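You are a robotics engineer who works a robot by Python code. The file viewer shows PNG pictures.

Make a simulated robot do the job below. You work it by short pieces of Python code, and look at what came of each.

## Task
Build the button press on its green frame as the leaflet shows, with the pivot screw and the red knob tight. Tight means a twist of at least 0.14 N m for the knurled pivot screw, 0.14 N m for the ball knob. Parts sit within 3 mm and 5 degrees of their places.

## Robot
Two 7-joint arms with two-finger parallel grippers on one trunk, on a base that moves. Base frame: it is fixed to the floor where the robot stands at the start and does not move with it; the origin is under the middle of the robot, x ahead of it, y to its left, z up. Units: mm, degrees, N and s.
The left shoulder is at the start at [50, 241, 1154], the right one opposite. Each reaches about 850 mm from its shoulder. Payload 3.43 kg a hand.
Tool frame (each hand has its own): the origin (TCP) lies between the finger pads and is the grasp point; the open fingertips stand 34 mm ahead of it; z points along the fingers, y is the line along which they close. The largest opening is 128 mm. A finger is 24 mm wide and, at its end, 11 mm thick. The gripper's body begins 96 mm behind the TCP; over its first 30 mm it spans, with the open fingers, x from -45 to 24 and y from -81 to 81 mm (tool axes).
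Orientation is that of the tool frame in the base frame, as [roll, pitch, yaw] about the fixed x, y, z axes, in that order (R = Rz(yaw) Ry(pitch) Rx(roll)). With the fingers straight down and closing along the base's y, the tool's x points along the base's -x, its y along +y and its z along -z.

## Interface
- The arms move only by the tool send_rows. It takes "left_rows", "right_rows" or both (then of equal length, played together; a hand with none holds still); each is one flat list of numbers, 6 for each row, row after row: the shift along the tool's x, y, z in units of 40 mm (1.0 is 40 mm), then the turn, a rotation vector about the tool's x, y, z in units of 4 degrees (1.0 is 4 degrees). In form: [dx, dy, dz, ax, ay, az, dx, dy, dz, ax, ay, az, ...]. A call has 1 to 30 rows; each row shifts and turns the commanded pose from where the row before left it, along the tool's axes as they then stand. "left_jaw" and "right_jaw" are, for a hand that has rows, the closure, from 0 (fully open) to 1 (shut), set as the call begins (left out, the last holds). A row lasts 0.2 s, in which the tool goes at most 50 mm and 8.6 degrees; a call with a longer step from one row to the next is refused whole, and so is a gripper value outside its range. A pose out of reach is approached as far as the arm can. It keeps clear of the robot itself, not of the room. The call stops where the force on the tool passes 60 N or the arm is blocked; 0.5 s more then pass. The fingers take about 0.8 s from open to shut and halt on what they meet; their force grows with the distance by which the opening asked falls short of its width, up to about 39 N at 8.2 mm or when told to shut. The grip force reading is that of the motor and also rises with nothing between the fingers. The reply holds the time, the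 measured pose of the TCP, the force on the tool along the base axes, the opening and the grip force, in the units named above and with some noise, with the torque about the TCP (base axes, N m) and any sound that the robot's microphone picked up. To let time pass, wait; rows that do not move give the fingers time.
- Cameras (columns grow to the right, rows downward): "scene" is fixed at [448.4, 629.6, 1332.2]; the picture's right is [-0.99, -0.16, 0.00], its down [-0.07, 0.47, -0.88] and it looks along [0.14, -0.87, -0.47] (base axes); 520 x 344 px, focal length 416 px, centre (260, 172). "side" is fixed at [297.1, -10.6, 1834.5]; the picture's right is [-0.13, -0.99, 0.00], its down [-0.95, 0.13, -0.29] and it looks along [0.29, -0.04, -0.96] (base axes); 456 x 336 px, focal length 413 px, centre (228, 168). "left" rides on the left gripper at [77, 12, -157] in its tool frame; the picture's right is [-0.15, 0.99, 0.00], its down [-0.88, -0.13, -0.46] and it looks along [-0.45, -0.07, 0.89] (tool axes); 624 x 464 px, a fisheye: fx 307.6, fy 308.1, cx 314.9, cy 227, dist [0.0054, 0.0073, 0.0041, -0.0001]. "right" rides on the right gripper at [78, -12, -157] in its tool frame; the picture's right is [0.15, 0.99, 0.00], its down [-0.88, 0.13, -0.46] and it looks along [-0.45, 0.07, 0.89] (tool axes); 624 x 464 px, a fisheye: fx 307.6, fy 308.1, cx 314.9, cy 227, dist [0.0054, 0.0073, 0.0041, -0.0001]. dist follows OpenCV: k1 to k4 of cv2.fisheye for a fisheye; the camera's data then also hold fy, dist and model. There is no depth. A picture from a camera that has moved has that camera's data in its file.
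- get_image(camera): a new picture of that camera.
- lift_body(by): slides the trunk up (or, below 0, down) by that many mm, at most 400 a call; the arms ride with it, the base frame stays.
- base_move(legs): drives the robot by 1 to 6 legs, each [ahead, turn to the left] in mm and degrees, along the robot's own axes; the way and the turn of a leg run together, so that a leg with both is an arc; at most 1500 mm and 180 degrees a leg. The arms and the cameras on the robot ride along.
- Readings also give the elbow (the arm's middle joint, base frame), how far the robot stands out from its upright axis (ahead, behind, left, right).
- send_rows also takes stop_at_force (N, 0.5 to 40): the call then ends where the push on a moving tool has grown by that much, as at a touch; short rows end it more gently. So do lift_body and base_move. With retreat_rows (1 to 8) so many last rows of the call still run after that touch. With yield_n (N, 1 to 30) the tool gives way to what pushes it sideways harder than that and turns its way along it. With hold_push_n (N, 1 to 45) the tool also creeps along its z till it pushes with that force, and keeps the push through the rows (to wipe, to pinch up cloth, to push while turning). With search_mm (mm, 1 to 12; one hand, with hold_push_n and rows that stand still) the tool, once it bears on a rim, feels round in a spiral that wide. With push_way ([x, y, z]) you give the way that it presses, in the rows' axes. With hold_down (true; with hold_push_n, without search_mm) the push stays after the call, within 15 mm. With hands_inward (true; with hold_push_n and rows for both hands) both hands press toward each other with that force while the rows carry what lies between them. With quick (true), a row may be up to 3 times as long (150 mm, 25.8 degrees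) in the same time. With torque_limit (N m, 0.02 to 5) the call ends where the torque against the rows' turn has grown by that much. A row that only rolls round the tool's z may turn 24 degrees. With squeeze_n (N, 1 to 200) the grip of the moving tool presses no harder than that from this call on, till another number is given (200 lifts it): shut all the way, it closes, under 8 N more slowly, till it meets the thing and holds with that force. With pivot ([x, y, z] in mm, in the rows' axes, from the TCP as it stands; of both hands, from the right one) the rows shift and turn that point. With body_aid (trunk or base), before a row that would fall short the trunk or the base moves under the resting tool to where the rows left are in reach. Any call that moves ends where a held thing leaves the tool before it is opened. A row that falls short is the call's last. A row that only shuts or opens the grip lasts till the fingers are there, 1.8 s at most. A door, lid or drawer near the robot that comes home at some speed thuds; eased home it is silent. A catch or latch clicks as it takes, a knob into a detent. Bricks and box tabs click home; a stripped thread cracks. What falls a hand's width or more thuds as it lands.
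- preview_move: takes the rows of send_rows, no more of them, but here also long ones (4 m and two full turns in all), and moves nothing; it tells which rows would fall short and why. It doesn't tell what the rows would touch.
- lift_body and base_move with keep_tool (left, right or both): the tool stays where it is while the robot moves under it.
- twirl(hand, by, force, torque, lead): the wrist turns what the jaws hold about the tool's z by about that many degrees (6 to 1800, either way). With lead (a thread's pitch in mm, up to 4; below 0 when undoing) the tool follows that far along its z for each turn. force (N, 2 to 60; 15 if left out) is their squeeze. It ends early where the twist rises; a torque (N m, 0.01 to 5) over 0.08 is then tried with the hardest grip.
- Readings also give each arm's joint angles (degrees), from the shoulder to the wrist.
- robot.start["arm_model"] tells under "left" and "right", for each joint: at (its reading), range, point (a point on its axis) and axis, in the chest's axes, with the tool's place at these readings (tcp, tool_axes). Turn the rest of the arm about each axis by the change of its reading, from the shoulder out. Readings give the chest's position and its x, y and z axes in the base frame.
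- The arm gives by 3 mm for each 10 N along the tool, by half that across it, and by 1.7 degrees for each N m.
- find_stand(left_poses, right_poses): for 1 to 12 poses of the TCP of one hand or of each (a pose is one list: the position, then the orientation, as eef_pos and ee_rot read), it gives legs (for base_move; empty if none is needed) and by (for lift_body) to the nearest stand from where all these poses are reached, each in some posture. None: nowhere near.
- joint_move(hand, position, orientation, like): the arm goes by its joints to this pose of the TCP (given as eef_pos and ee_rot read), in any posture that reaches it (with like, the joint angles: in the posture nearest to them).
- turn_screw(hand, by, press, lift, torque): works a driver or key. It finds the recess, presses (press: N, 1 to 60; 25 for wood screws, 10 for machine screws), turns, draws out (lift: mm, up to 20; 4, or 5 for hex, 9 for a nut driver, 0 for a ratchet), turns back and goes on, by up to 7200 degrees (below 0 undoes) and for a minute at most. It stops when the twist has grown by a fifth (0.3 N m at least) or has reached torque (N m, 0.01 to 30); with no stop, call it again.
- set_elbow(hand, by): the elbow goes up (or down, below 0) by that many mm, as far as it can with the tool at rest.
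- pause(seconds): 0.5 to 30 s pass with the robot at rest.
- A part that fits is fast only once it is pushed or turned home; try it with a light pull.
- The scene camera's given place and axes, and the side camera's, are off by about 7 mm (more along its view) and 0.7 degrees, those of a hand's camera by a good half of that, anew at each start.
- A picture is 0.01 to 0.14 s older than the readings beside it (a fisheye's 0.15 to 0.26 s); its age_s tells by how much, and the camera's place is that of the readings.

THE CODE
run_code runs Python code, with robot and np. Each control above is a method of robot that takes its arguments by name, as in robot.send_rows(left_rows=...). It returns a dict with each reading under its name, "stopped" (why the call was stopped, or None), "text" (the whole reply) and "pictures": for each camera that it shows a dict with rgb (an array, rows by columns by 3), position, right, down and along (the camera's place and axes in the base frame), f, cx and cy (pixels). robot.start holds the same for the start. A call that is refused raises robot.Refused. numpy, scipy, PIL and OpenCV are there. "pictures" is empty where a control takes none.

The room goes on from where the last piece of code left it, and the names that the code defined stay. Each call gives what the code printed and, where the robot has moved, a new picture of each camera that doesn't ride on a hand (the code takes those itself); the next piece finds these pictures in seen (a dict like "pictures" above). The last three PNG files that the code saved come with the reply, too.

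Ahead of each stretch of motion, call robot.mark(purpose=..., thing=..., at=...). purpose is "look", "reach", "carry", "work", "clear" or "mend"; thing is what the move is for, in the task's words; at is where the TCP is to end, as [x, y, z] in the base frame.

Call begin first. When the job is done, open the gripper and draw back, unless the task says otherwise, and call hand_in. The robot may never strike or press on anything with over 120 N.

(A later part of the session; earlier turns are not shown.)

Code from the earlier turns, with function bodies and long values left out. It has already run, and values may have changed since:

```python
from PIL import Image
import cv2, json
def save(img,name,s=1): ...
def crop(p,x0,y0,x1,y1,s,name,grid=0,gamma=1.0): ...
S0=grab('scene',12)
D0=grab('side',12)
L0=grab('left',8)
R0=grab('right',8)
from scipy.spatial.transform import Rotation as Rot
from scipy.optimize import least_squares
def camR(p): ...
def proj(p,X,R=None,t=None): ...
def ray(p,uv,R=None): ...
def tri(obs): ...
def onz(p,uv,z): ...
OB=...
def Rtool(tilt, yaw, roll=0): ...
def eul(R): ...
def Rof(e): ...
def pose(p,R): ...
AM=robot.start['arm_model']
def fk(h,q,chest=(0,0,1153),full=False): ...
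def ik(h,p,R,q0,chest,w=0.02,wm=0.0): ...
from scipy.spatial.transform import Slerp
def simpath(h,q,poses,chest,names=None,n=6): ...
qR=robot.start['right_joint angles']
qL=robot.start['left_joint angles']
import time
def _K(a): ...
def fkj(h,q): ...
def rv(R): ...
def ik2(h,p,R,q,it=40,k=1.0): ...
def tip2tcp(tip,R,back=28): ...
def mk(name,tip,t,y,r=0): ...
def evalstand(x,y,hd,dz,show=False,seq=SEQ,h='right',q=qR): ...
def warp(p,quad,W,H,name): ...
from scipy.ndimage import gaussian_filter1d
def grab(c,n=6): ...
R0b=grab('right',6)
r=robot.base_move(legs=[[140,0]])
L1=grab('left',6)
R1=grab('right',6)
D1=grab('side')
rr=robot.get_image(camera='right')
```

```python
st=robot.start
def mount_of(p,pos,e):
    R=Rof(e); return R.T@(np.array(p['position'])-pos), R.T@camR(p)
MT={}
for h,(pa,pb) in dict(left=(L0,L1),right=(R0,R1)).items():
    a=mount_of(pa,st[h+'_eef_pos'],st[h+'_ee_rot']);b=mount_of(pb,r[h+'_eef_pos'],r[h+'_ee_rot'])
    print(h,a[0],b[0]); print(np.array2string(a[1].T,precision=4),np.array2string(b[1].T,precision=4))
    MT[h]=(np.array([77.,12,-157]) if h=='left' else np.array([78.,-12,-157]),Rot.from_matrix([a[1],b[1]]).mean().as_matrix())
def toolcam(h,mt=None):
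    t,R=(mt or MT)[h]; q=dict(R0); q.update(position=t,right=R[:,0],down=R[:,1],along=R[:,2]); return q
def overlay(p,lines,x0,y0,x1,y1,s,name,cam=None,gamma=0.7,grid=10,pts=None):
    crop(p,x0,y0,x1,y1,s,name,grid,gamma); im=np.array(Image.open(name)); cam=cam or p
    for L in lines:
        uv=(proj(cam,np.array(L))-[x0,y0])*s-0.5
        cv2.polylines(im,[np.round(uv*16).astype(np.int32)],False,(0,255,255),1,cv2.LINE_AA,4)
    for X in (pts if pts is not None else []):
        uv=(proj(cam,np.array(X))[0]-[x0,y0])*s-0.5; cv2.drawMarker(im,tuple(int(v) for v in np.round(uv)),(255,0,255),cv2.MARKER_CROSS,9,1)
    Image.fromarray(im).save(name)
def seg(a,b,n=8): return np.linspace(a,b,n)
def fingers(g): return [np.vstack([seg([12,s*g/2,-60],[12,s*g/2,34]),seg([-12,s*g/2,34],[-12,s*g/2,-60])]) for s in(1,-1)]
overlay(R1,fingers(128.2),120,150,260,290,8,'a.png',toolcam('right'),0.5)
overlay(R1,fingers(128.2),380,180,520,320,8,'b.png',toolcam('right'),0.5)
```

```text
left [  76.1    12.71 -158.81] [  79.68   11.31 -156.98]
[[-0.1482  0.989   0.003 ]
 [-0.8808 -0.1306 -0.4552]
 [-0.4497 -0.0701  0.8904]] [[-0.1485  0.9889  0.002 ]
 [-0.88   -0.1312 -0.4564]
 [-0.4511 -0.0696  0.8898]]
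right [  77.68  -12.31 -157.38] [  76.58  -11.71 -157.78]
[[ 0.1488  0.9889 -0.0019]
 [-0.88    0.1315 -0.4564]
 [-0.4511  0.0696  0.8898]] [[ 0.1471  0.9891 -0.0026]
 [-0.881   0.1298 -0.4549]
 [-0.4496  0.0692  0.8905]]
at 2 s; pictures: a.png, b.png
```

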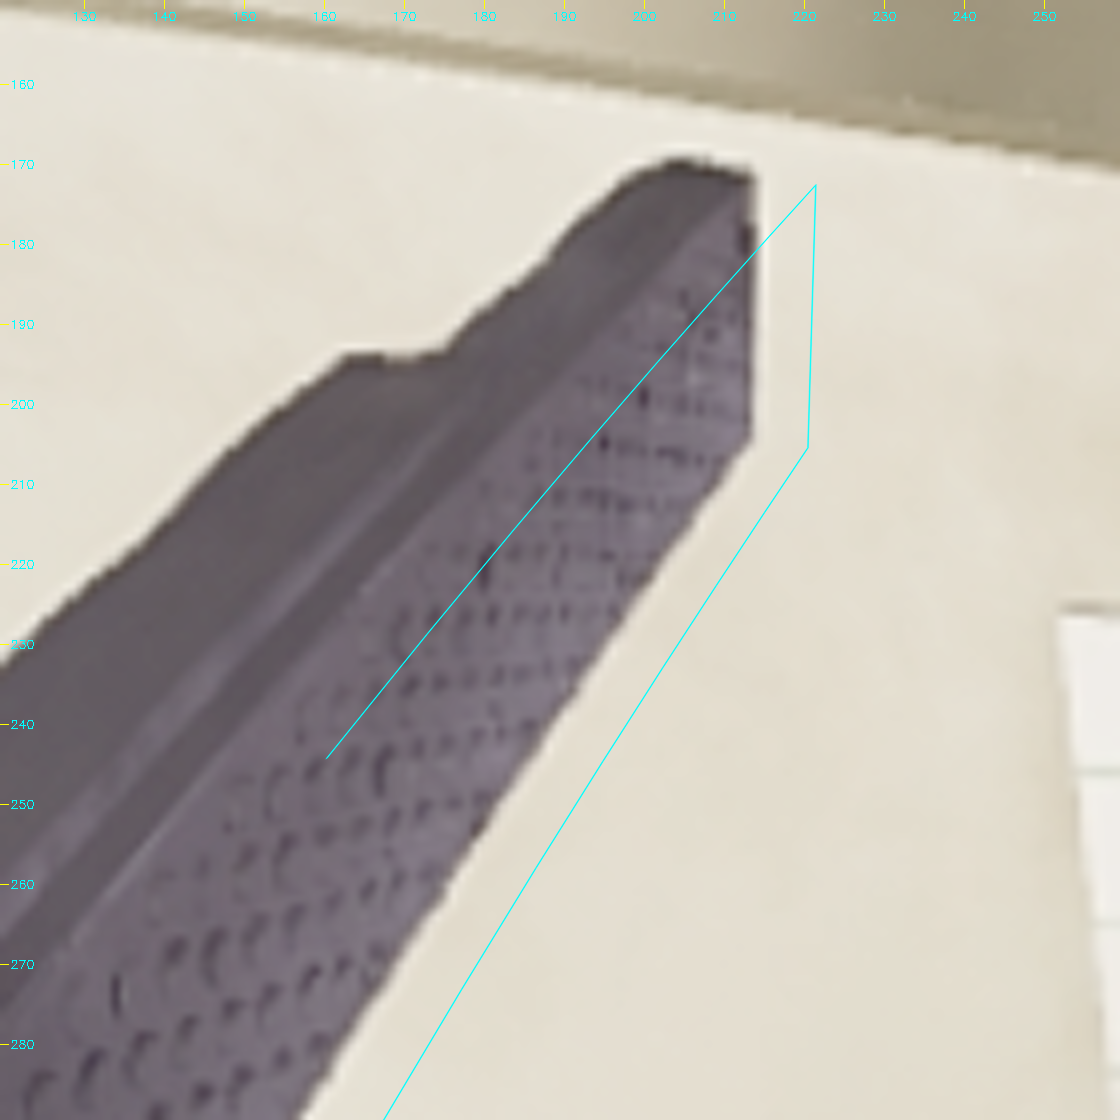

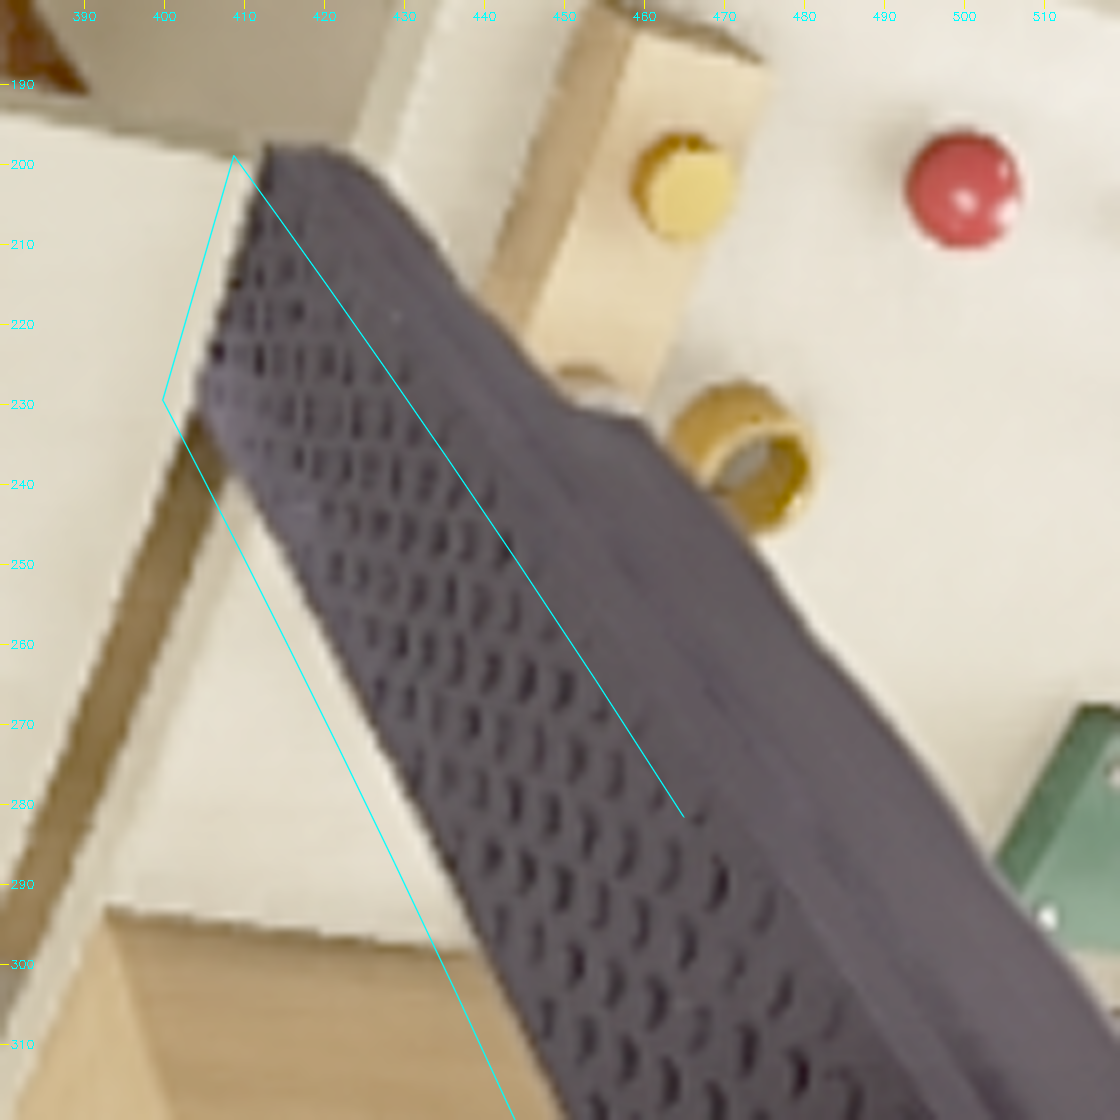

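```python
CMD={}
for h in('left','right'):
    pm,Rm=fk(h,r[h+'_joint angles'],np.array([140,0,1153.4]))
    print(h,pm,eul(Rm))
CMD['left']=(np.array([564.0,117.0,1128.7]),Rtool(0,0)); CMD['right']=(np.array([452.0,-517.5,1149.8]),Rtool(0,0))
LOG=[]
def plan(p0,R0_,wps,v=36,w=6.5,n=None,rad=25,nmin=2):
    # smooth path through waypoints (corners rounded), eased in and out
    Ps=[np.array(p0,float)]+[np.array(a,float) for a,b in wps]; Rs=Rot.from_matrix([R0_]+[b for a,b in wps])
    L=[max(np.linalg.norm(Ps[i+1]-Ps[i])/v,np.degrees((Rs[i].inv()*Rs[i+1]).magnitude())/w,1e-3) for i in range(len(wps))]
    s=np.r_[0,np.cumsum(L)]; N=400; ss=np.linspace(0,s[-1],N)
    X=np.stack([np.interp(ss,s,[p[k] for p in Ps]) for k in range(3)],1)
    Q=Slerp(s,Rs)(ss).as_quat()
    for i in range(1,N):
        if Q[i]@Q[i-1]<0: Q[i]*=-1
    if len(wps)>1 and rad>0:
        sg=min(rad/v/2/s[-1]*N,N/8)
        def sm(A):
            B=np.vstack([2*A[0]-A[:0:-1],A,2*A[-1]-A[-2::-1]]); return gaussian_filter1d(B,sg,axis=0)[N-1:2*N-1]
        X=sm(X);Q=sm(Q);Q/=np.linalg.norm(Q,axis=1)[:,None]
    if n is None: n=max(nmin,int(np.ceil(s[-1]+ (1.6 if s[-1]>2 else 0.6))))
    k=np.arange(n)+0.5; ramp=min(2.2,n/2); vel=np.minimum(1,np.minimum(k,n-k)/ramp); u=np.cumsum(vel)/vel.sum()*(N-1)
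    out=[]
    for x in u:
        i=min(int(x),N-2);f=x-i; out.append((X[i]*(1-f)+X[i+1]*f,Rot.from_quat(Q[i]*(1-f)+Q[i+1]*f).as_matrix()))
    out[-1]=(Ps[-1],wps[-1][1])
    return out
def torows(p,R,poses):
    rows=[]
    for p1,R1 in poses:
        rows+=list(R.T@(p1-p)/40)+list(np.degrees(Rot.from_matrix(R.T@R1).as_rotvec())/4); p,R=p1,R1
    return [float(x) for x in rows]
def jaw(g): return float(np.clip(1-g/128.,0,1))
def meas(r,h='right'): return np.array(r[h+'_eef_pos']),Rof(r[h+'_ee_rot'])
def brief(r,h='right'):
    p,R=meas(r,h); e=p-CMD[h][0]; er=np.degrees(Rot.from_matrix(R@CMD[h][1].T).as_rotvec())
    print(h,'t',r['time_s'],'stop',r['stopped'],'pos',p,'meas-cmd',e,er,'F',r[h+'_wrist_force'],'T',r[h+'_ft_torque'],'gap',r[h+'_finger_gap'],'grip',r[h+'_grip_force'],'q',r[h+'_joint angles'],'chest',r['chest position'])
    ex={k:v for k,v in r.items() if not(k.startswith('left_') or k.startswith('right_')) and k not in('stopped','text','time_s','pictures','trunk travel left (down, up)','robot x, y, heading','stands out','chest position','chest axes')}
    if ex: print(ex)
def go(wps,gap=None,h='right',preview=False,hold=0,v=36,w=6.5,n=None,rad=25,**kw):
    ps=plan(*CMD[h],wps,v,w,n,rad); ps=ps+[ps[-1]]*hold; a={h+'_rows':torows(*CMD[h],ps)}
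    if preview: return robot.preview_move(**a)['text']
    if gap is not None: a[h+'_jaw']=jaw(gap)
    r=robot.send_rows(**a,**kw); CMD[h]=ps[-1]; brief(r,h); LOG.append((h,ps[-1],{k:v for k,v in r.items() if k!='pictures'}))
    globals()['last']=r
    return r
Rd=Rtool(45,0)
preDie=np.array([602-20-5,-225,822+20+45.])
pr=plan(*CMD['right'],[(preDie,Rd)],n=14); pl=plan(*CMD['left'],[((540,380,940),Rtool(50,-25))],n=14)
rowsR=torows(*CMD['right'],pr);rowsL=torows(*CMD['left'],pl)
print(np.abs(np.reshape(rowsR,(-1,6))).max(0),np.abs(np.reshape(rowsL,(-1,6))).max(0))
print(robot.preview_move(left_rows=rowsL,right_rows=rowsR)['text'])
```

```text
left [ 564.5   117.05 1128.32] [-179.98    0.05  179.98]
right [ 452.24 -517.84 1149.77] [-179.95   -0.05  179.94]
[0.23 0.62 0.62 0.   0.95 0.  ] [0.44 0.56 0.39 0.23 1.04 0.49]
left hand would fall short: row 12 (row 12: joint 7 at its end (1 is at the shoulder); short by 5.0 mm and 1.0 degrees; another posture of the arm reaches the last pose; with body_aid the robot looks for a place from which the rows are in reach)
at 2 s; pictures: scene, side
```

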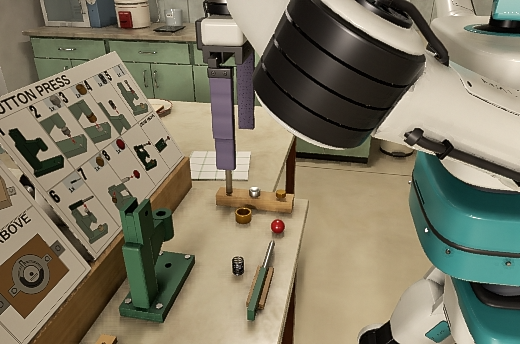

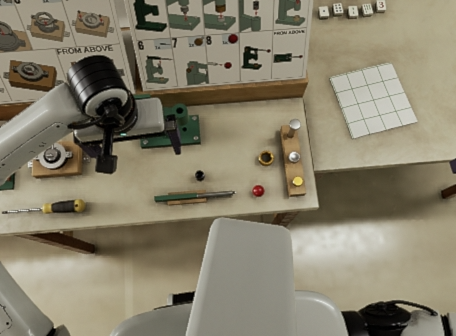

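```python
def simrows(h,q,poses,chest=(140,0,1153.4),k=0.0,every=3):
    q=np.array(q,float)
    for i,(p,R) in enumerate(poses):
        q,e,mg,Pp=ik2(h,p-np.array(chest),R,q,it=6,k=k)
        if i%every==0 or i==len(poses)-1: print(i,'e%.1f m%.0f'%(e,mg),q.round(0),'elb',(Pp[3]+chest).round(0),'wr',(Pp[5]+chest).round(0))
for P_,t,y in [((540,400,950),40,0),((520,400,950),30,0),((540,400,950),40,-10),((500,400,950),20,-10)]:
    pl=plan(*CMD['left'],[(P_,Rtool(t,y))],n=14); print(P_,t,y,robot.preview_move(left_rows=torows(*CMD['left'],pl))['text'])
    simrows('left',qL,pl,every=20)
simrows('right',qR,pr)
```

```text
(540, 400, 950) 40 0 every row is in reach
0 e0.0 m9 [ 115.   31.  -84.   95.  -67.  106. -111.] elb [ 440.  383. 1270.] wr [ 560.  122. 1361.]
13 e0.0 m6 [  95.  106. -100.  138. -120.   55. -139.] elb [ 125.  545. 1145.] wr [ 388.  400. 1131.]
(520, 400, 950) 30 0 every row is in reach
0 e0.0 m9 [ 115.   31.  -84.   95.  -67.  106. -111.] elb [ 441.  383. 1270.] wr [ 561.  122. 1361.]
13 e0.0 m8 [  97.  103.  -96.  136. -108.   67. -143.] elb [ 140.  548. 1145.] wr [ 402.  400. 1154.]
(540, 400, 950) 40 -10 every row is in reach
0 e0.0 m9 [ 115.   31.  -84.   95.  -67.  106. -111.] elb [ 440.  383. 1270.] wr [ 560.  123. 1361.]
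13 e0.0 m10 [  94.  108.  -98.  134. -108.   49. -158.] elb [ 114.  542. 1145.] wr [ 391.  426. 1131.]
(500, 400, 950) 20 -10 every row is in reach
0 e0.0 m9 [ 115.   31.  -84.   95.  -67.  106. -111.] elb [ 441.  383. 1270.] wr [ 561.  123. 1361.]
13 e0.0 m13 [  97.  101.  -93.  131.  -95.   76. -159.] elb [ 153.  550. 1148.] wr [ 421.  414. 1172.]
0 e0.0 m7 [  19.  113.    3.   96.  115. -108.    6.] elb [ 169. -526. 1276.] wr [ 451. -512. 1381.]
3 e0.0 m20 [ 32. 105.  -9. 115. 108. -95.  22.] elb [ 166. -541. 1229.] wr [ 437. -445. 1317.]
6 e0.0 m11 [ 32.  99. -17. 133.  92. -79.  41.] elb [ 184. -548. 1199.] wr [ 424. -371. 1236.]
9 e0.0 m1 [ 26.  74. -23. 143.  56. -85.  57.] elb [ 247. -537. 1077.] wr [ 415. -297. 1148.]
12 e0.0 m2 [ 22.  55. -41. 142.  20. -86.  61.] elb [ 275. -488.  986.] wr [ 410. -231. 1061.]
13 e0.0 m3 [ 22.  54. -42. 141.  17. -86.  61.] elb [ 276. -484.  979.] wr [ 410. -225. 1054.]
at 2 s; pictures: scene, side
```

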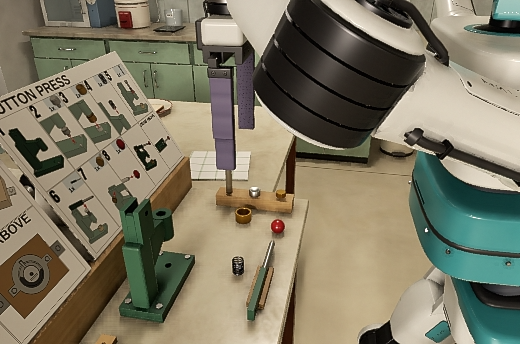

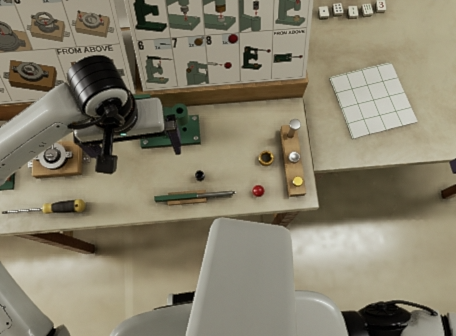

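```python
pl=plan(*CMD['left'],[((545,400,950),Rtool(40,-8))],n=14); rowsL=torows(*CMD['left'],pl)
robot.mark(purpose='reach',thing='lower die',at=[582,-225,840])
r=robot.send_rows(left_rows=rowsL,right_rows=rowsR,right_jaw=jaw(52),left_jaw=0.6)
CMD['left']=pl[-1];CMD['right']=pr[-1];brief(r,'left');brief(r);last=r
def snap(h='right'):
    p=grab(h,6); p['cmd']=CMD[h]; p['rd']={k:v for k,v in last.items() if k not in('pictures','text')}; return p
time.sleep(0.3)
R2=snap();L2=snap('left');S2=grab('scene');D2=grab('side')
save(R2['rgb'],'a.png',2);save(L2['rgb'],'b.png',2)
```

```text
left t 4.9 stop None pos [545.3 399.2 948.7] meas-cmd [ 0.3 -0.8 -1.3] [ 0.2  -0.23  0.09] F [0.3, -1.0, 0.1] T [0.01, -0.02, -0.02] gap 51.2 grip 0.0 q [96.1, 106.5, -100.4, 134.6, -111.5, 50.8, -153.3] chest [139.9, -0.6, 1151.9]
{"left joints allow a turn about the tool's z of": [20.0, -330.0], "right joints allow a turn about the tool's z of": [160.0, -290.0]}
right t 4.9 stop None pos [ 577.9 -225.1  887.1] meas-cmd [ 0.9 -0.1  0.1] [ 0.28 -0.2  -0.02] F [0.0, 0.4, 0.1] T [0.02, 0.01, 0.02] gap 52.4 grip 0.1 q [19.9, 52.5, -39.6, 140.9, 16.3, -86.1, 59.9] chest [139.9, -0.6, 1151.9]
{"left joints allow a turn about the tool's z of": [20.0, -330.0], "right joints allow a turn about the tool's z of": [160.0, -290.0]}
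at 5 s; pictures: scene, side, a.png, b.png
```

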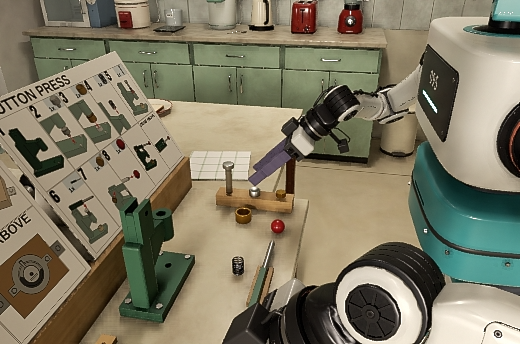

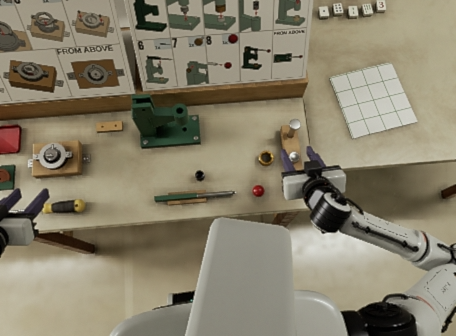

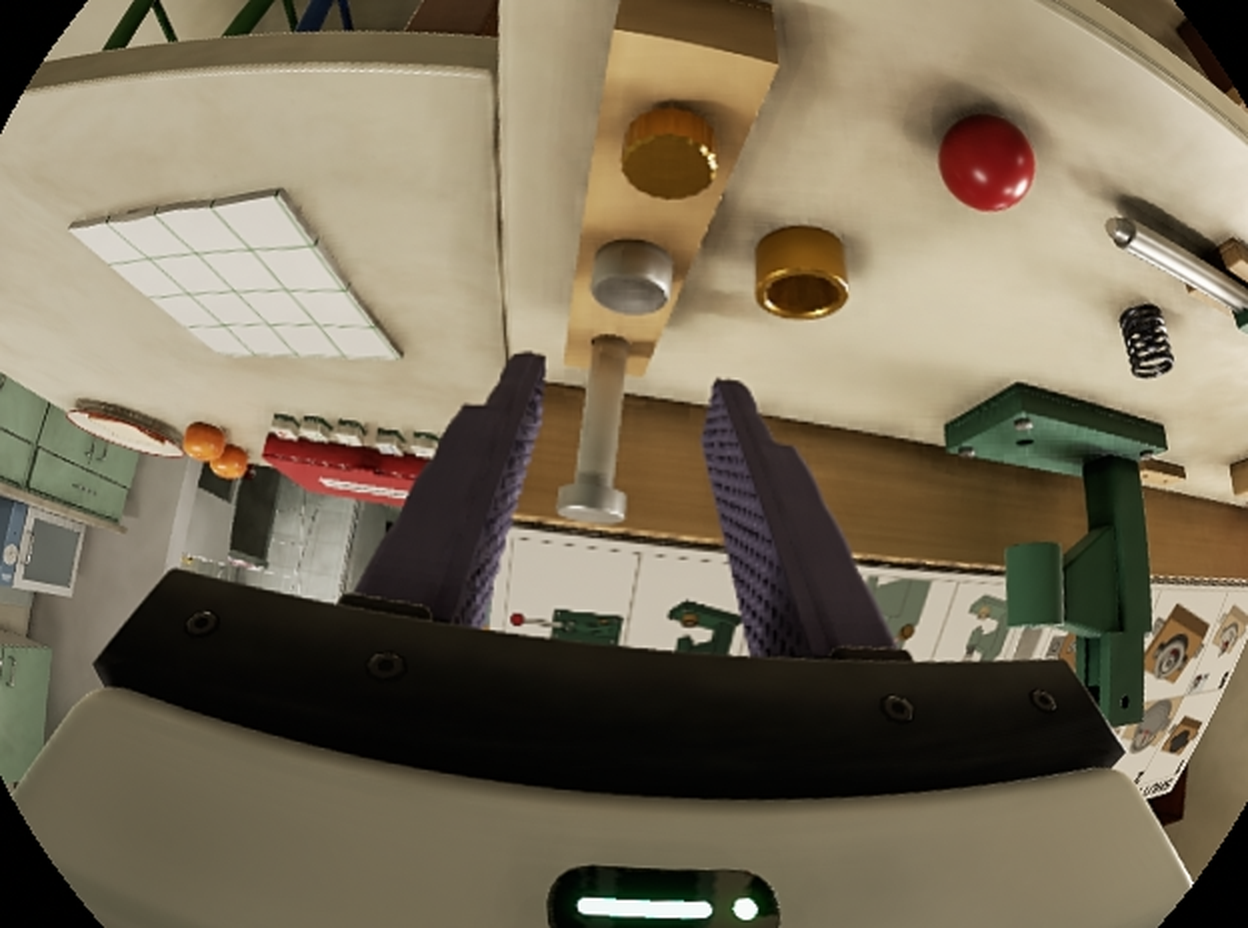

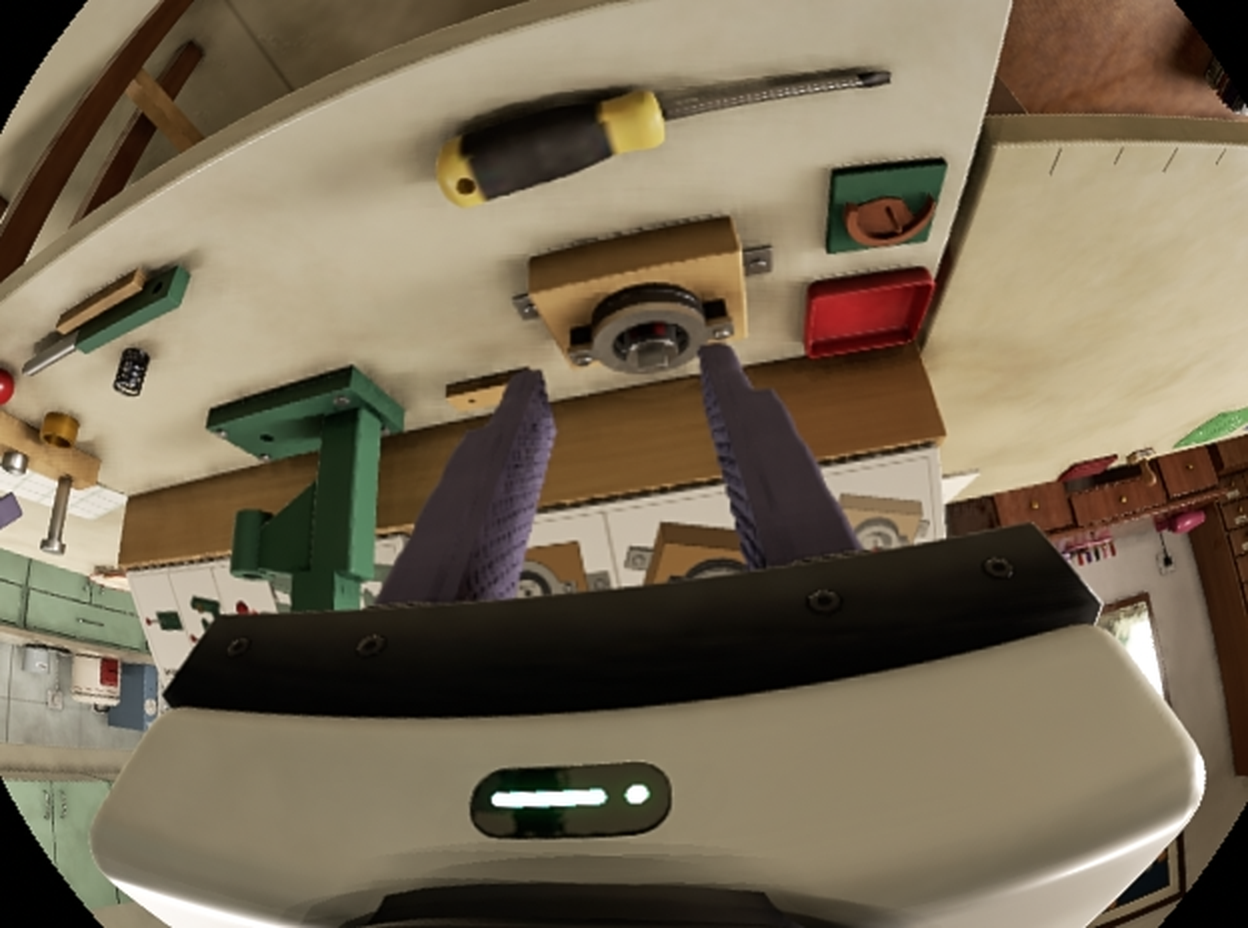

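```python
crop(R2,250,30,440,280,6,'a.png',10,0.7)
crop(R2,450,40,624,220,7,'b.png',10,0.7)
crop(R2,460,180,600,370,7,'c.png',10,0.55)
```

```text
at 5 s; pictures: a.png, b.png, c.png
```

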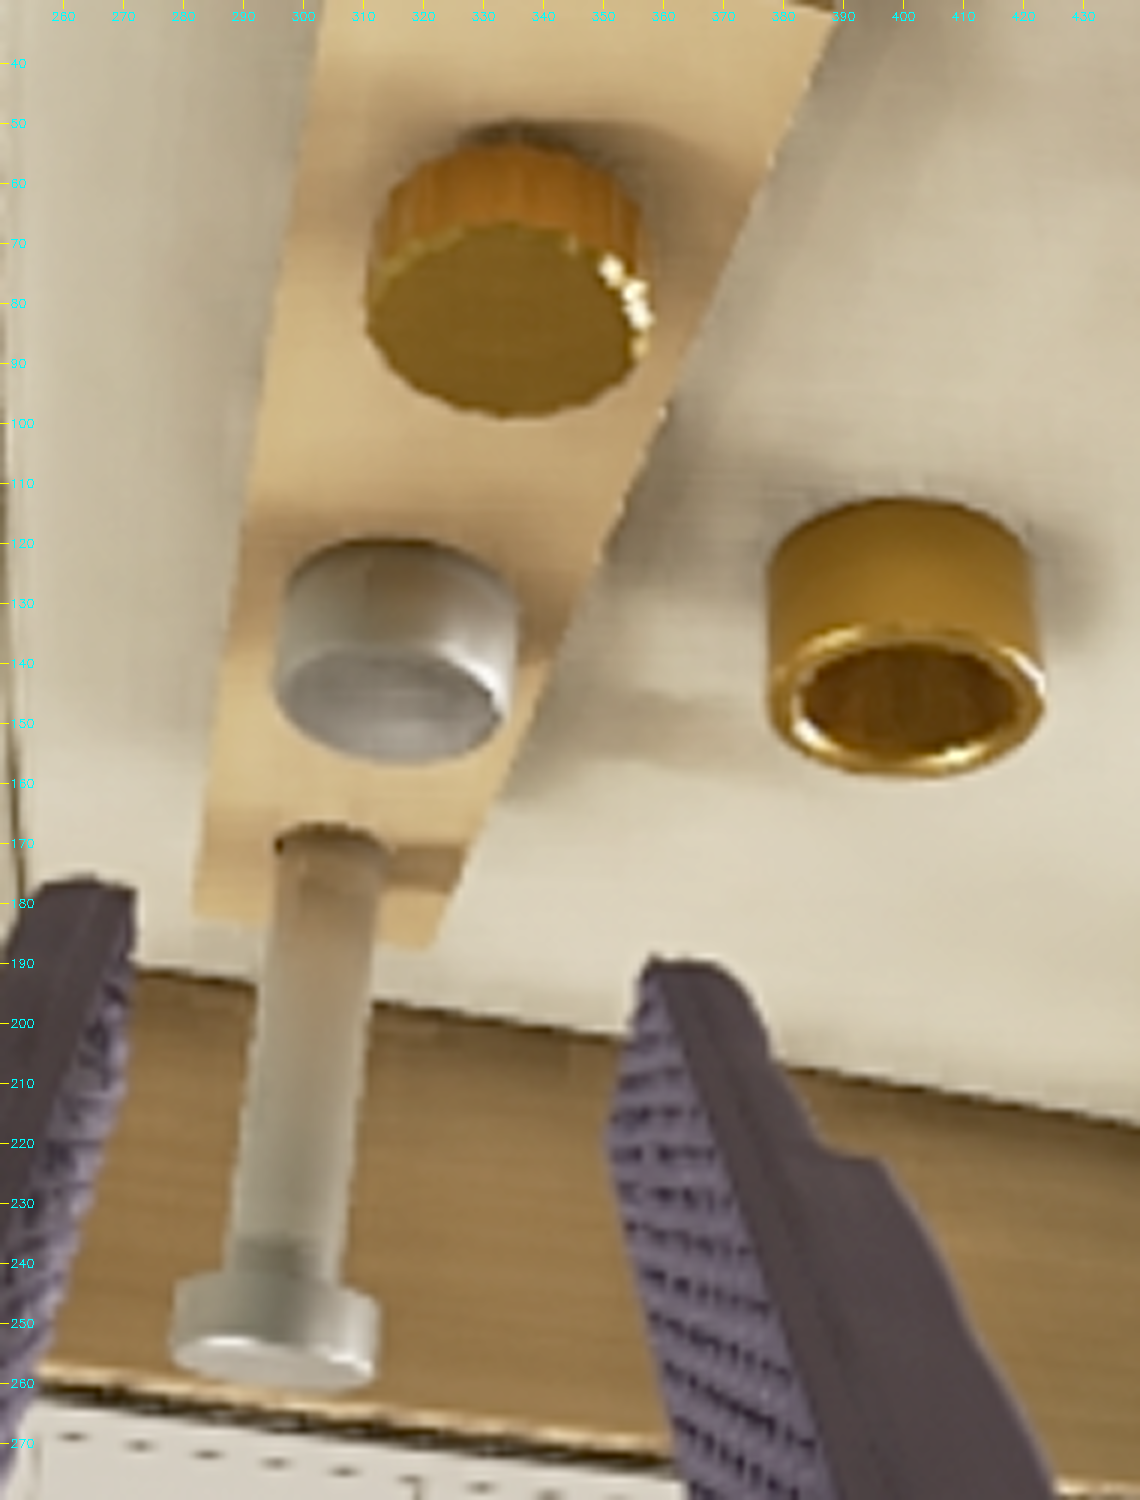

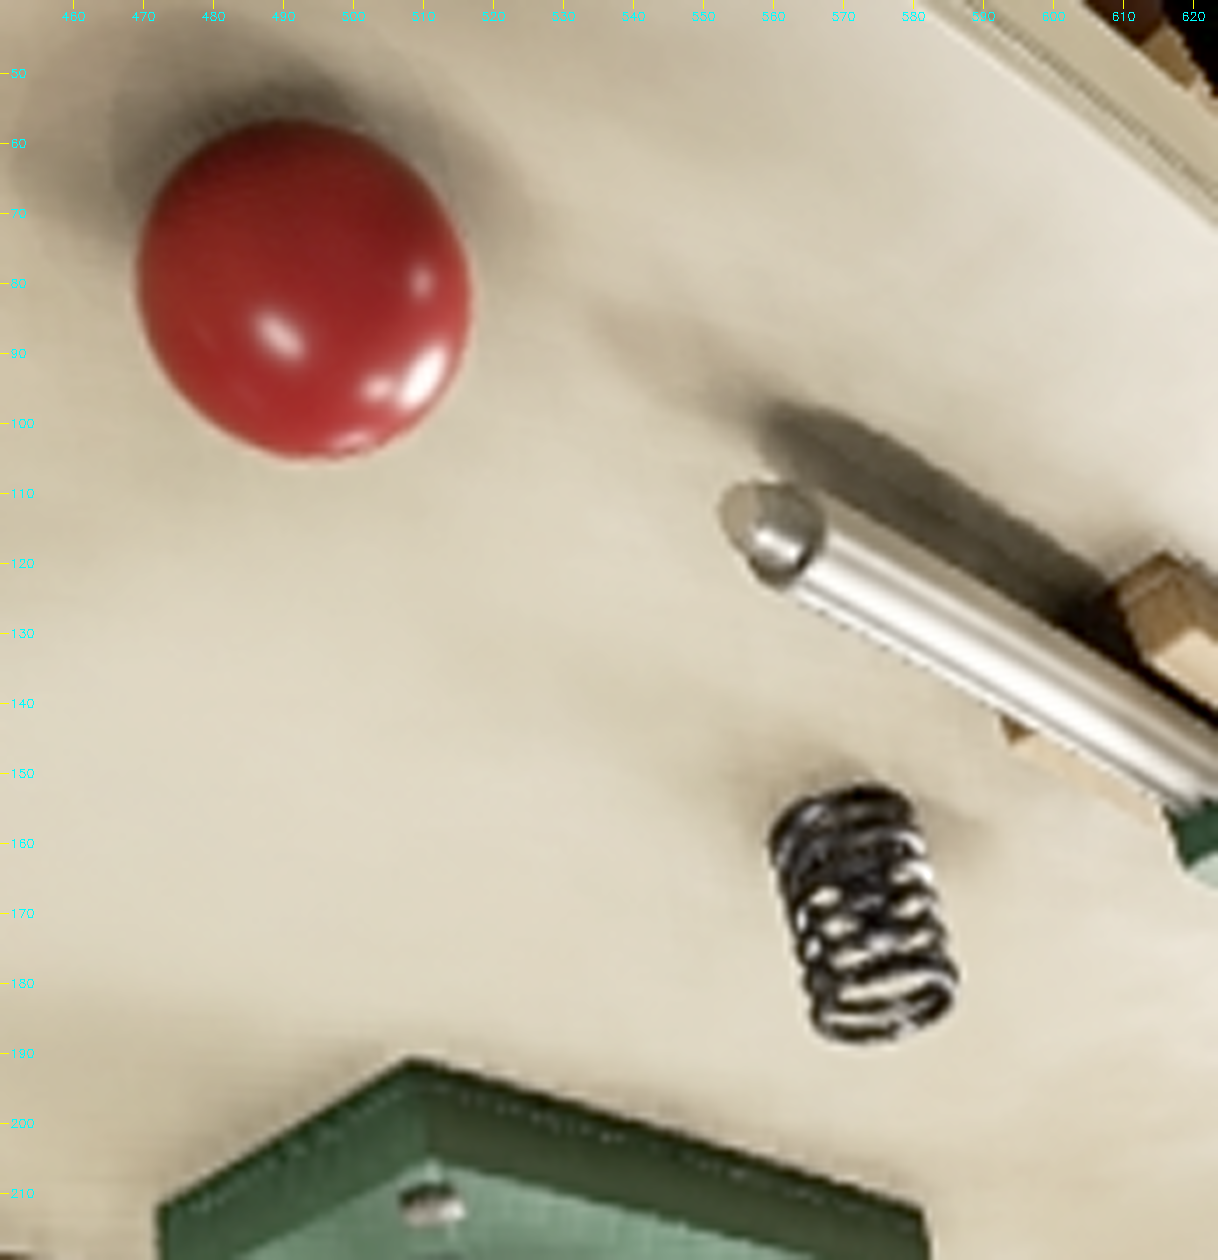

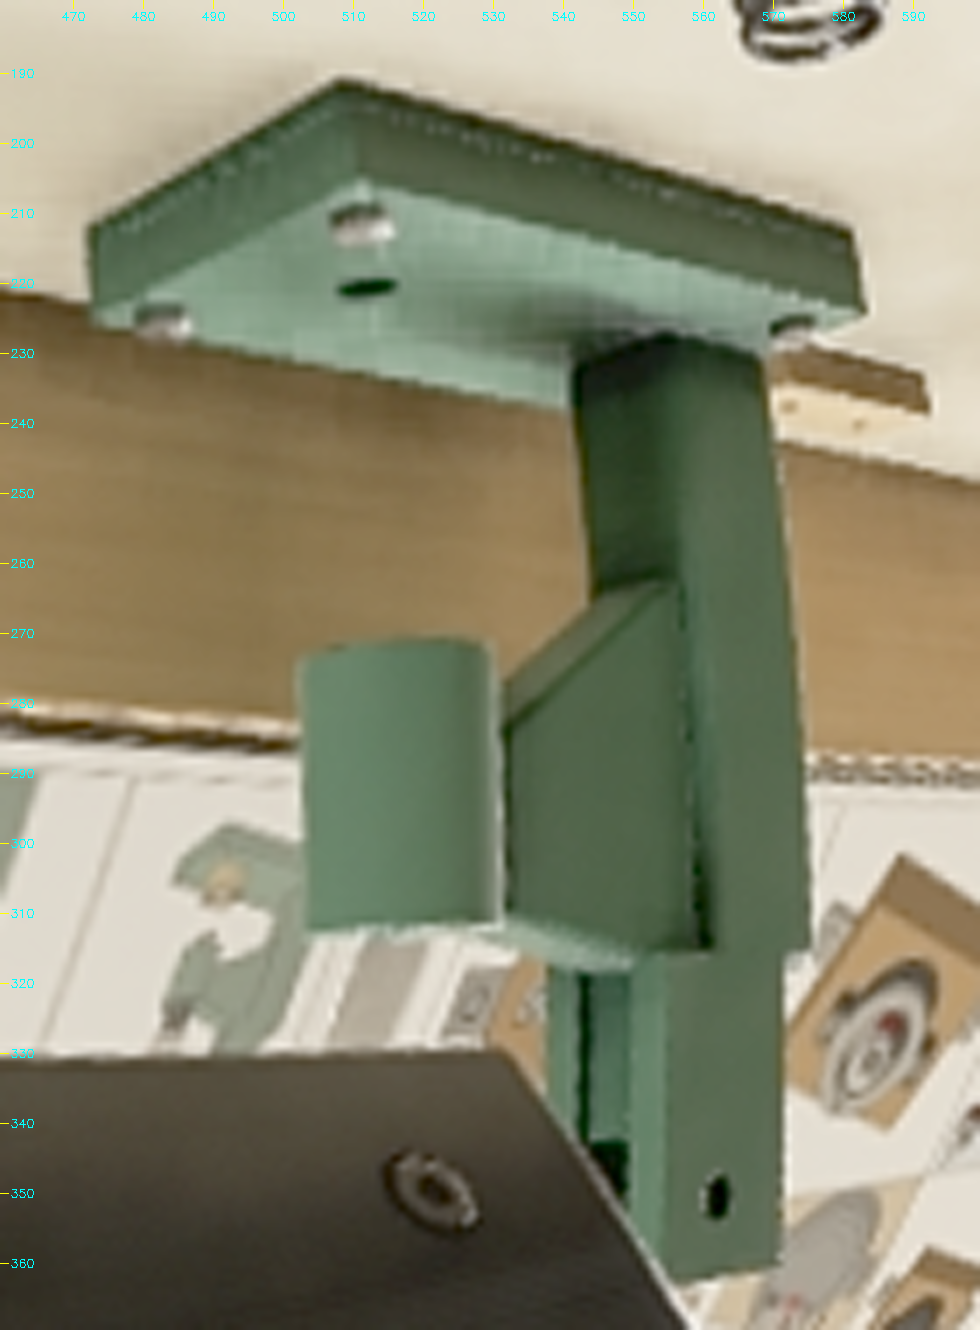

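```python
for h in('left','right'):
    pm,Rm=fk(h,r[h+'_joint angles'],np.array(r['chest position'])); p,R=meas(r,h); pc=(R2 if h=='right' else L2)
    Rc=camR(pc)@MT[h][1].T; pcc=pc['position']-Rc@MT[h][0]
    print(h,'fk-meas',pm-p,np.degrees(Rot.from_matrix(Rm@R.T).as_rotvec()),'cam-meas',pcc-p,np.degrees(Rot.from_matrix(Rc@R.T).as_rotvec()))
def toolpose(p):
    h=p['name']; Rc=camR(p)@MT[h][1].T; pc=p['position']-Rc@MT[h][0]
    if 'rd' in p:
        pm,Rm=meas(p['rd'],h); R=Rot.from_matrix([Rc,Rm]).mean().as_matrix(); pc=p['position']-R@MT[h][0]
        return (pc+pm+p['cmd'][0]*p.get('wc',1))/(2+p.get('wc',1)),R
    return pc,Rc
for p,n in((L0,'left'),(R0,'right')): p['name']=n; p['rd']=robot.start; p['cmd']=(np.array(AM[n]['tcp'])+[0,0,1153.3],None)
L1['rd']={'left_eef_pos':[564.5,117.1,1129.0],'left_ee_rot':[179.9,0,-179.9]};L1['cmd']=(np.array([564.3,117,1128.4]),None)
R1['rd']={'right_eef_pos':[450.8,-517.4,1149.3],'right_ee_rot':[-179.9,0,179.9]};R1['cmd']=(np.array([452.1,-517.7,1149.8]),None)
S0['name']='scene';D0['name']='side'
V={'S':S0,'D':D0,'L':L0,'L1':L1,'R1':R1,'R2':R2}
OB['L1']=dict(hole=(288.75,223.5),guide=(282.5,260.75),piv=(337,268.75),bNR=(270.25,211.5),bNL=(346.75,204.5),cNR=(264,205.75),cNL=(354.75,196.75),fk1=(323.5,277.75),fk2=(357.25,274.75),ball=(173.5,136),screw=(120.75,155.75),die=(130.5,189.75),sleeve=(168.75,185.5),ram=(124.5,237.5),spring=(258.75,155.25),tip=(203.5,130),tc=(105.75,124.5))
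OB['R1']=dict(hole=(522,286.5),guide=(547.25,318.5),piv=(582,328.75),bNR=(520.75,276.75),bNL=(554.5,281),bFR=(510.75,294.5),ball=(500.5,203.75),screw=(466.25,204.25),sleeve=(474.25,239.5),spring=(539.5,240.5))
OB['R2']=dict(screw=(335,83.2),die=(315.5,147.2),sleeve=(401.2,146.5),ram=(295.7,256.7),ball=(493.4,81.3),spring=(576.4,184.3),tip=(557.1,113.3),hole=(512.4,221.1),bNR=(512,212.6),bFR=(483.4,226.7),bNL=(573.3,228.1),piv=(562.4,351),cNR=(511.4,206),cNL=(583.7,224.6),guide=(517.9,312.4),fk1=(555.4,363.3),fk2=(571.3,360.4))
FO=[(128.2,-1,12,(213.8,171.3)),(128.2,-1,-12,(213.5,204.5)),(128.2,1,12,(412.5,197.5)),(128.2,1,-12,(404,228.5)),(52.3,1,12,(358,189.7)),(52.3,1,-12,(351,219.2)),(52.3,-1,12,(272.5,178.3))]
PT={};CAL={k:np.zeros(6) for k in('scene','side','left','right')};DV={}
def rotv(v): return Rot.from_rotvec(np.radians(v)).as_matrix()
def mkcam(p,t,R):
    q=dict(p); q.update(position=t,right=R[:,0],down=R[:,1],along=R[:,2]); return q
def campose(p,cal,dv=np.zeros(6)):
    n=p['name']
    if n in('scene','side'): return np.array(p['position'])+cal[:3],camR(p)@rotv(cal[3:])
    if 'tp' not in p: p['tp']=toolpose(p)
    pt,Rt=p['tp']; pt=pt+dv[:3]; Rt=rotv(dv[3:])@Rt
    return pt+Rt@(MT[n][0]+cal[:3]),Rt@MT[n][1]@rotv(cal[3:])
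def cam(p):
    key=[k for k in V if V[k] is p]
    return mkcam(p,*campose(p,CAL[p['name']],DV.get(key[0],np.zeros(6)) if key else np.zeros(6)))
def tcam(h='right'): return mkcam(R0,MT[h][0]+CAL[h][:3],MT[h][1]@rotv(CAL[h][3:]))
EXTRA=[]
def BA(show=True):
    cnt={}
    for k in V:
        for n in OB[k]: cnt[n]=cnt.get(n,0)+1
    ns=[n for n in cnt if cnt[n]>1]; cs=list(CAL); hv=[k for k in V if V[k]['name'] in('left','right')]
    for n in ns:
        if n not in PT: PT[n]=tri([(cam(V[k]),OB[k][n]) for k in V if n in OB[k]])
    x0=np.r_[np.concatenate([CAL[c] for c in cs]),np.concatenate([DV.get(k,np.zeros(6)) for k in hv]),np.concatenate([PT[n] for n in ns]),4.]
    def un(x):
        return {c:x[6*i:6*i+6] for i,c in enumerate(cs)},{k:x[24+6*i:30+6*i] for i,k in enumerate(hv)},{n:x[24+6*len(hv)+3*i:27+6*len(hv)+3*i] for i,n in enumerate(ns)},x[-1]
    def f(x,det=False):
        cal,dv,pt,d=un(x);res=[];dd={}
        for k in V:
            p=V[k];t,R=campose(p,cal[p['name']],dv.get(k,np.zeros(6)));nn=[n for n in OB[k] if n in pt]
            if not nn: continue
            e=proj(p,np.array([pt[n] for n in nn]),R,t)-np.array([OB[k][n] for n in nn]); res.append(e.ravel()/0.4); dd[k]=(nn,e)
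        c=cal['right'];e=proj(R0,np.array([[xx,s*(g/2+d),34] for g,s,xx,uv in FO]),MT['right'][1]@rotv(c[3:]),MT['right'][0]+c[:3])-np.array([o[3] for o in FO]);res.append(e.ravel()/0.8);dd['F']=(list(range(len(FO))),e)
        for c in cs: res.append(cal[c]/(np.array([5,5,5,.5,.5,.5]) if c in('scene','side') else np.array([2.5,2.5,2.5,.3,.3,.3])))
        for k in hv: res.append(dv[k]/np.array([.55,.55,.55,.07,.07,.07]))
        for g in EXTRA: res.append(np.atleast_1d(g(pt)))
        return dd if det else np.concatenate(res)
    s=least_squares(f,x0,loss='soft_l1',f_scale=2); cal,dv,pt,d=un(s.x); CAL.update(cal);DV.update(dv);PT.update(pt)
    cov=np.linalg.inv(s.jac.T@s.jac);sd=un(np.sqrt(np.diag(cov)))
    if show:
        for c in cs: print(c,cal[c],sd[0][c])
        print('finger offset',d)
        for n in ns: print(n,pt[n],sd[2][n])
        for k,(nn,e) in f(s.x,True).items(): print(k,'rms %.2f'%np.sqrt((e**2).mean()),dv.get(k,''),[(n,list(x.round(1))) for n,x in zip(nn,e) if np.abs(x).max()>0.9])
EXTRA.append(lambda pt:(pt['hole'][:2]-pt['guide'][:2])/0.2)
BA()
```

```text
left fk-meas [ 0.82 -1.13  0.14] [-0.06 -0.1  -0.05] cam-meas [0.16 0.25 1.6 ] [ 0.03 -0.1   0.2 ]
right fk-meas [-0.47 -0.91 -0.9 ] [-0.11  0.01 -0.24] cam-meas [-0.94  0.38  0.95] [-0.09 -0.03 -0.33]
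scene [-4.32  5.16  4.96  0.24 -0.18  0.01] [2.86 2.96 2.55 0.16 0.17 0.19]
side [-1.84 -0.06  0.9  -0.35  0.18  0.09] [3.48 3.53 2.85 0.2  0.19 0.14]
left [-0.15  1.33 -3.44 -0.13 -0.27  0.04] [1.61 1.6  1.53 0.16 0.16 0.13]
right [-3.37  1.21  5.68 -0.    0.15  0.34] [0.58 0.46 1.43 0.17 0.11 0.11]
finger offset 1.7175431567766177
hole [720.46  45.4  801.89] [1.56 1.1  1.13]
guide [720.49  45.43 920.98] [1.55 1.1  0.99]
bNR [690.07  18.22 805.2 ] [1.6  1.07 1.1 ]
bNL [696.47 151.29 805.94] [1.66 1.35 1.24]
bFR [746.74  15.45 804.82] [1.75 1.22 1.17]
piv [708.7  122.6  973.82] [1.5  1.27 1.04]
ram [ 661.59 -230.71  888.59] [1.54 0.69 0.89]
die [ 597.37 -227.34  825.43] [1.53 0.66 1.07]
screw [ 532.47 -224.06  825.91] [1.36 0.62 1.1 ]
sleeve [ 611.97 -159.14  802.5 ] [1.5  0.75 1.07]
ball [ 527.35 -124.78  796.05] [1.39 0.8  1.12]
spring [587.65  20.49 811.8 ] [1.46 1.04 1.1 ]
tip [530.05 -64.72 799.34] [1.4  0.91 1.1 ]
tc [ 468.03 -274.86  779.12] [1.48 1.48 2.03]
cNR [678.89   8.64 802.04] [1.59 1.06 1.1 ]
cNL [686.04 165.35 802.32] [1.66 1.39 1.27]
fk1 [708.25 105.71 988.75] [1.51 1.27 1.06]
fk2 [710.25 146.03 988.8 ] [1.51 1.33 1.09]
S rms 0.24  []
D rms 0.22  []
L rms 0.23 [ 0.57  0.01  0.08  0.02 -0.06 -0.  ] []
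L1 rms 0.24 [-0.57  0.05  0.06 -0.03  0.05 -0.01] []
R1 rms 0.48 [-0.16  0.27 -0.03 -0.    0.    0.05] [('spring', [np.float64(1.3), np.float64(0.4)])]
R2 rms 0.27 [ 0.23 -0.41 -0.17  0.03  0.01 -0.03] [('fk1', [np.float64(-1.0), np.float64(0.2)])]
F rms 0.92  [(5, [np.float64(0.1), np.float64(3.0)]), (6, [np.float64(-0.6), np.float64(-0.9)])]
at 5 s; pictures: none, as the robot has not moved
```

```python
def circ(c,r,ax=(0,0,1),n=40):
    ax=np.array(ax,float);ax/=np.linalg.norm(ax);u=np.cross(ax,[0,0,1] if abs(ax[2])<0.9 else [1,0,0]);u/=np.linalg.norm(u);v=np.cross(ax,u);t=np.linspace(0,2*np.pi,n)
    return np.array(c)+r*(np.outer(np.cos(t),u)+np.outer(np.sin(t),v))
Z=np.array([0,0,1.])
def cyl(top,r,h,ax=Z): return [circ(top,r,ax),circ(np.array(top)-h*np.array(ax),r,ax)]
def near(c,uv,p0,d):
    # point on line p0+s*d nearest to the pixel ray
    o=c['position'];r_=ray(c,uv);s=np.linalg.lstsq(np.array([d,-r_]).T,o-np.array(p0),rcond=None)[0];return s[0]
def dist(c,uv,X):
    r_=ray(c,uv);v=np.array(X)-c['position'];return np.linalg.norm(v-(v@r_)*r_)
def ball(c,X,r): return [circ(X,r,np.array(X)-c['position'])]
c=cam(R2)
print('r die',dist(c,(295.8,145),PT['die']),'sleeve',dist(c,(378,146.6),PT['sleeve']),'screw',dist(c,(310.8,81.5),PT['screw']),'ram',dist(c,(278.6,254),PT['ram']),'ball',dist(c,(469,80),PT['ball']))
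print('base bottom',near(c,(509,191),PT['cNR'],Z)+PT['cNR'][2],'guide bottom',near(c,(516.5,273),PT['guide'],Z)+PT['guide'][2])
Ls=cyl(PT['die'],13,14)+cyl(PT['sleeve'],18,20)+[circ(PT['sleeve'],14)]+cyl(PT['screw'],12,9)+cyl(PT['ram'],13,8)+cyl(PT['ram']-8*Z,7,70)
overlay(R2,Ls,250,30,440,280,6,'a.png',c)
Ls=ball(c,PT['ball'],15)+cyl(PT['spring'],11,30)+cyl(PT['guide'],18,46)+[circ(PT['hole'],6)]
overlay(R2,Ls,450,40,624,330,5,'b.png',c)
```

```text
r die 13.572332603004371 sleeve 18.625488243467743 screw 12.350412859560493 ram 14.117839664798256 ball 16.10130261715182
base bottom 782.887246970573 guide bottom 871.0281873629882
at 5 s; pictures: a.png, b.png
```

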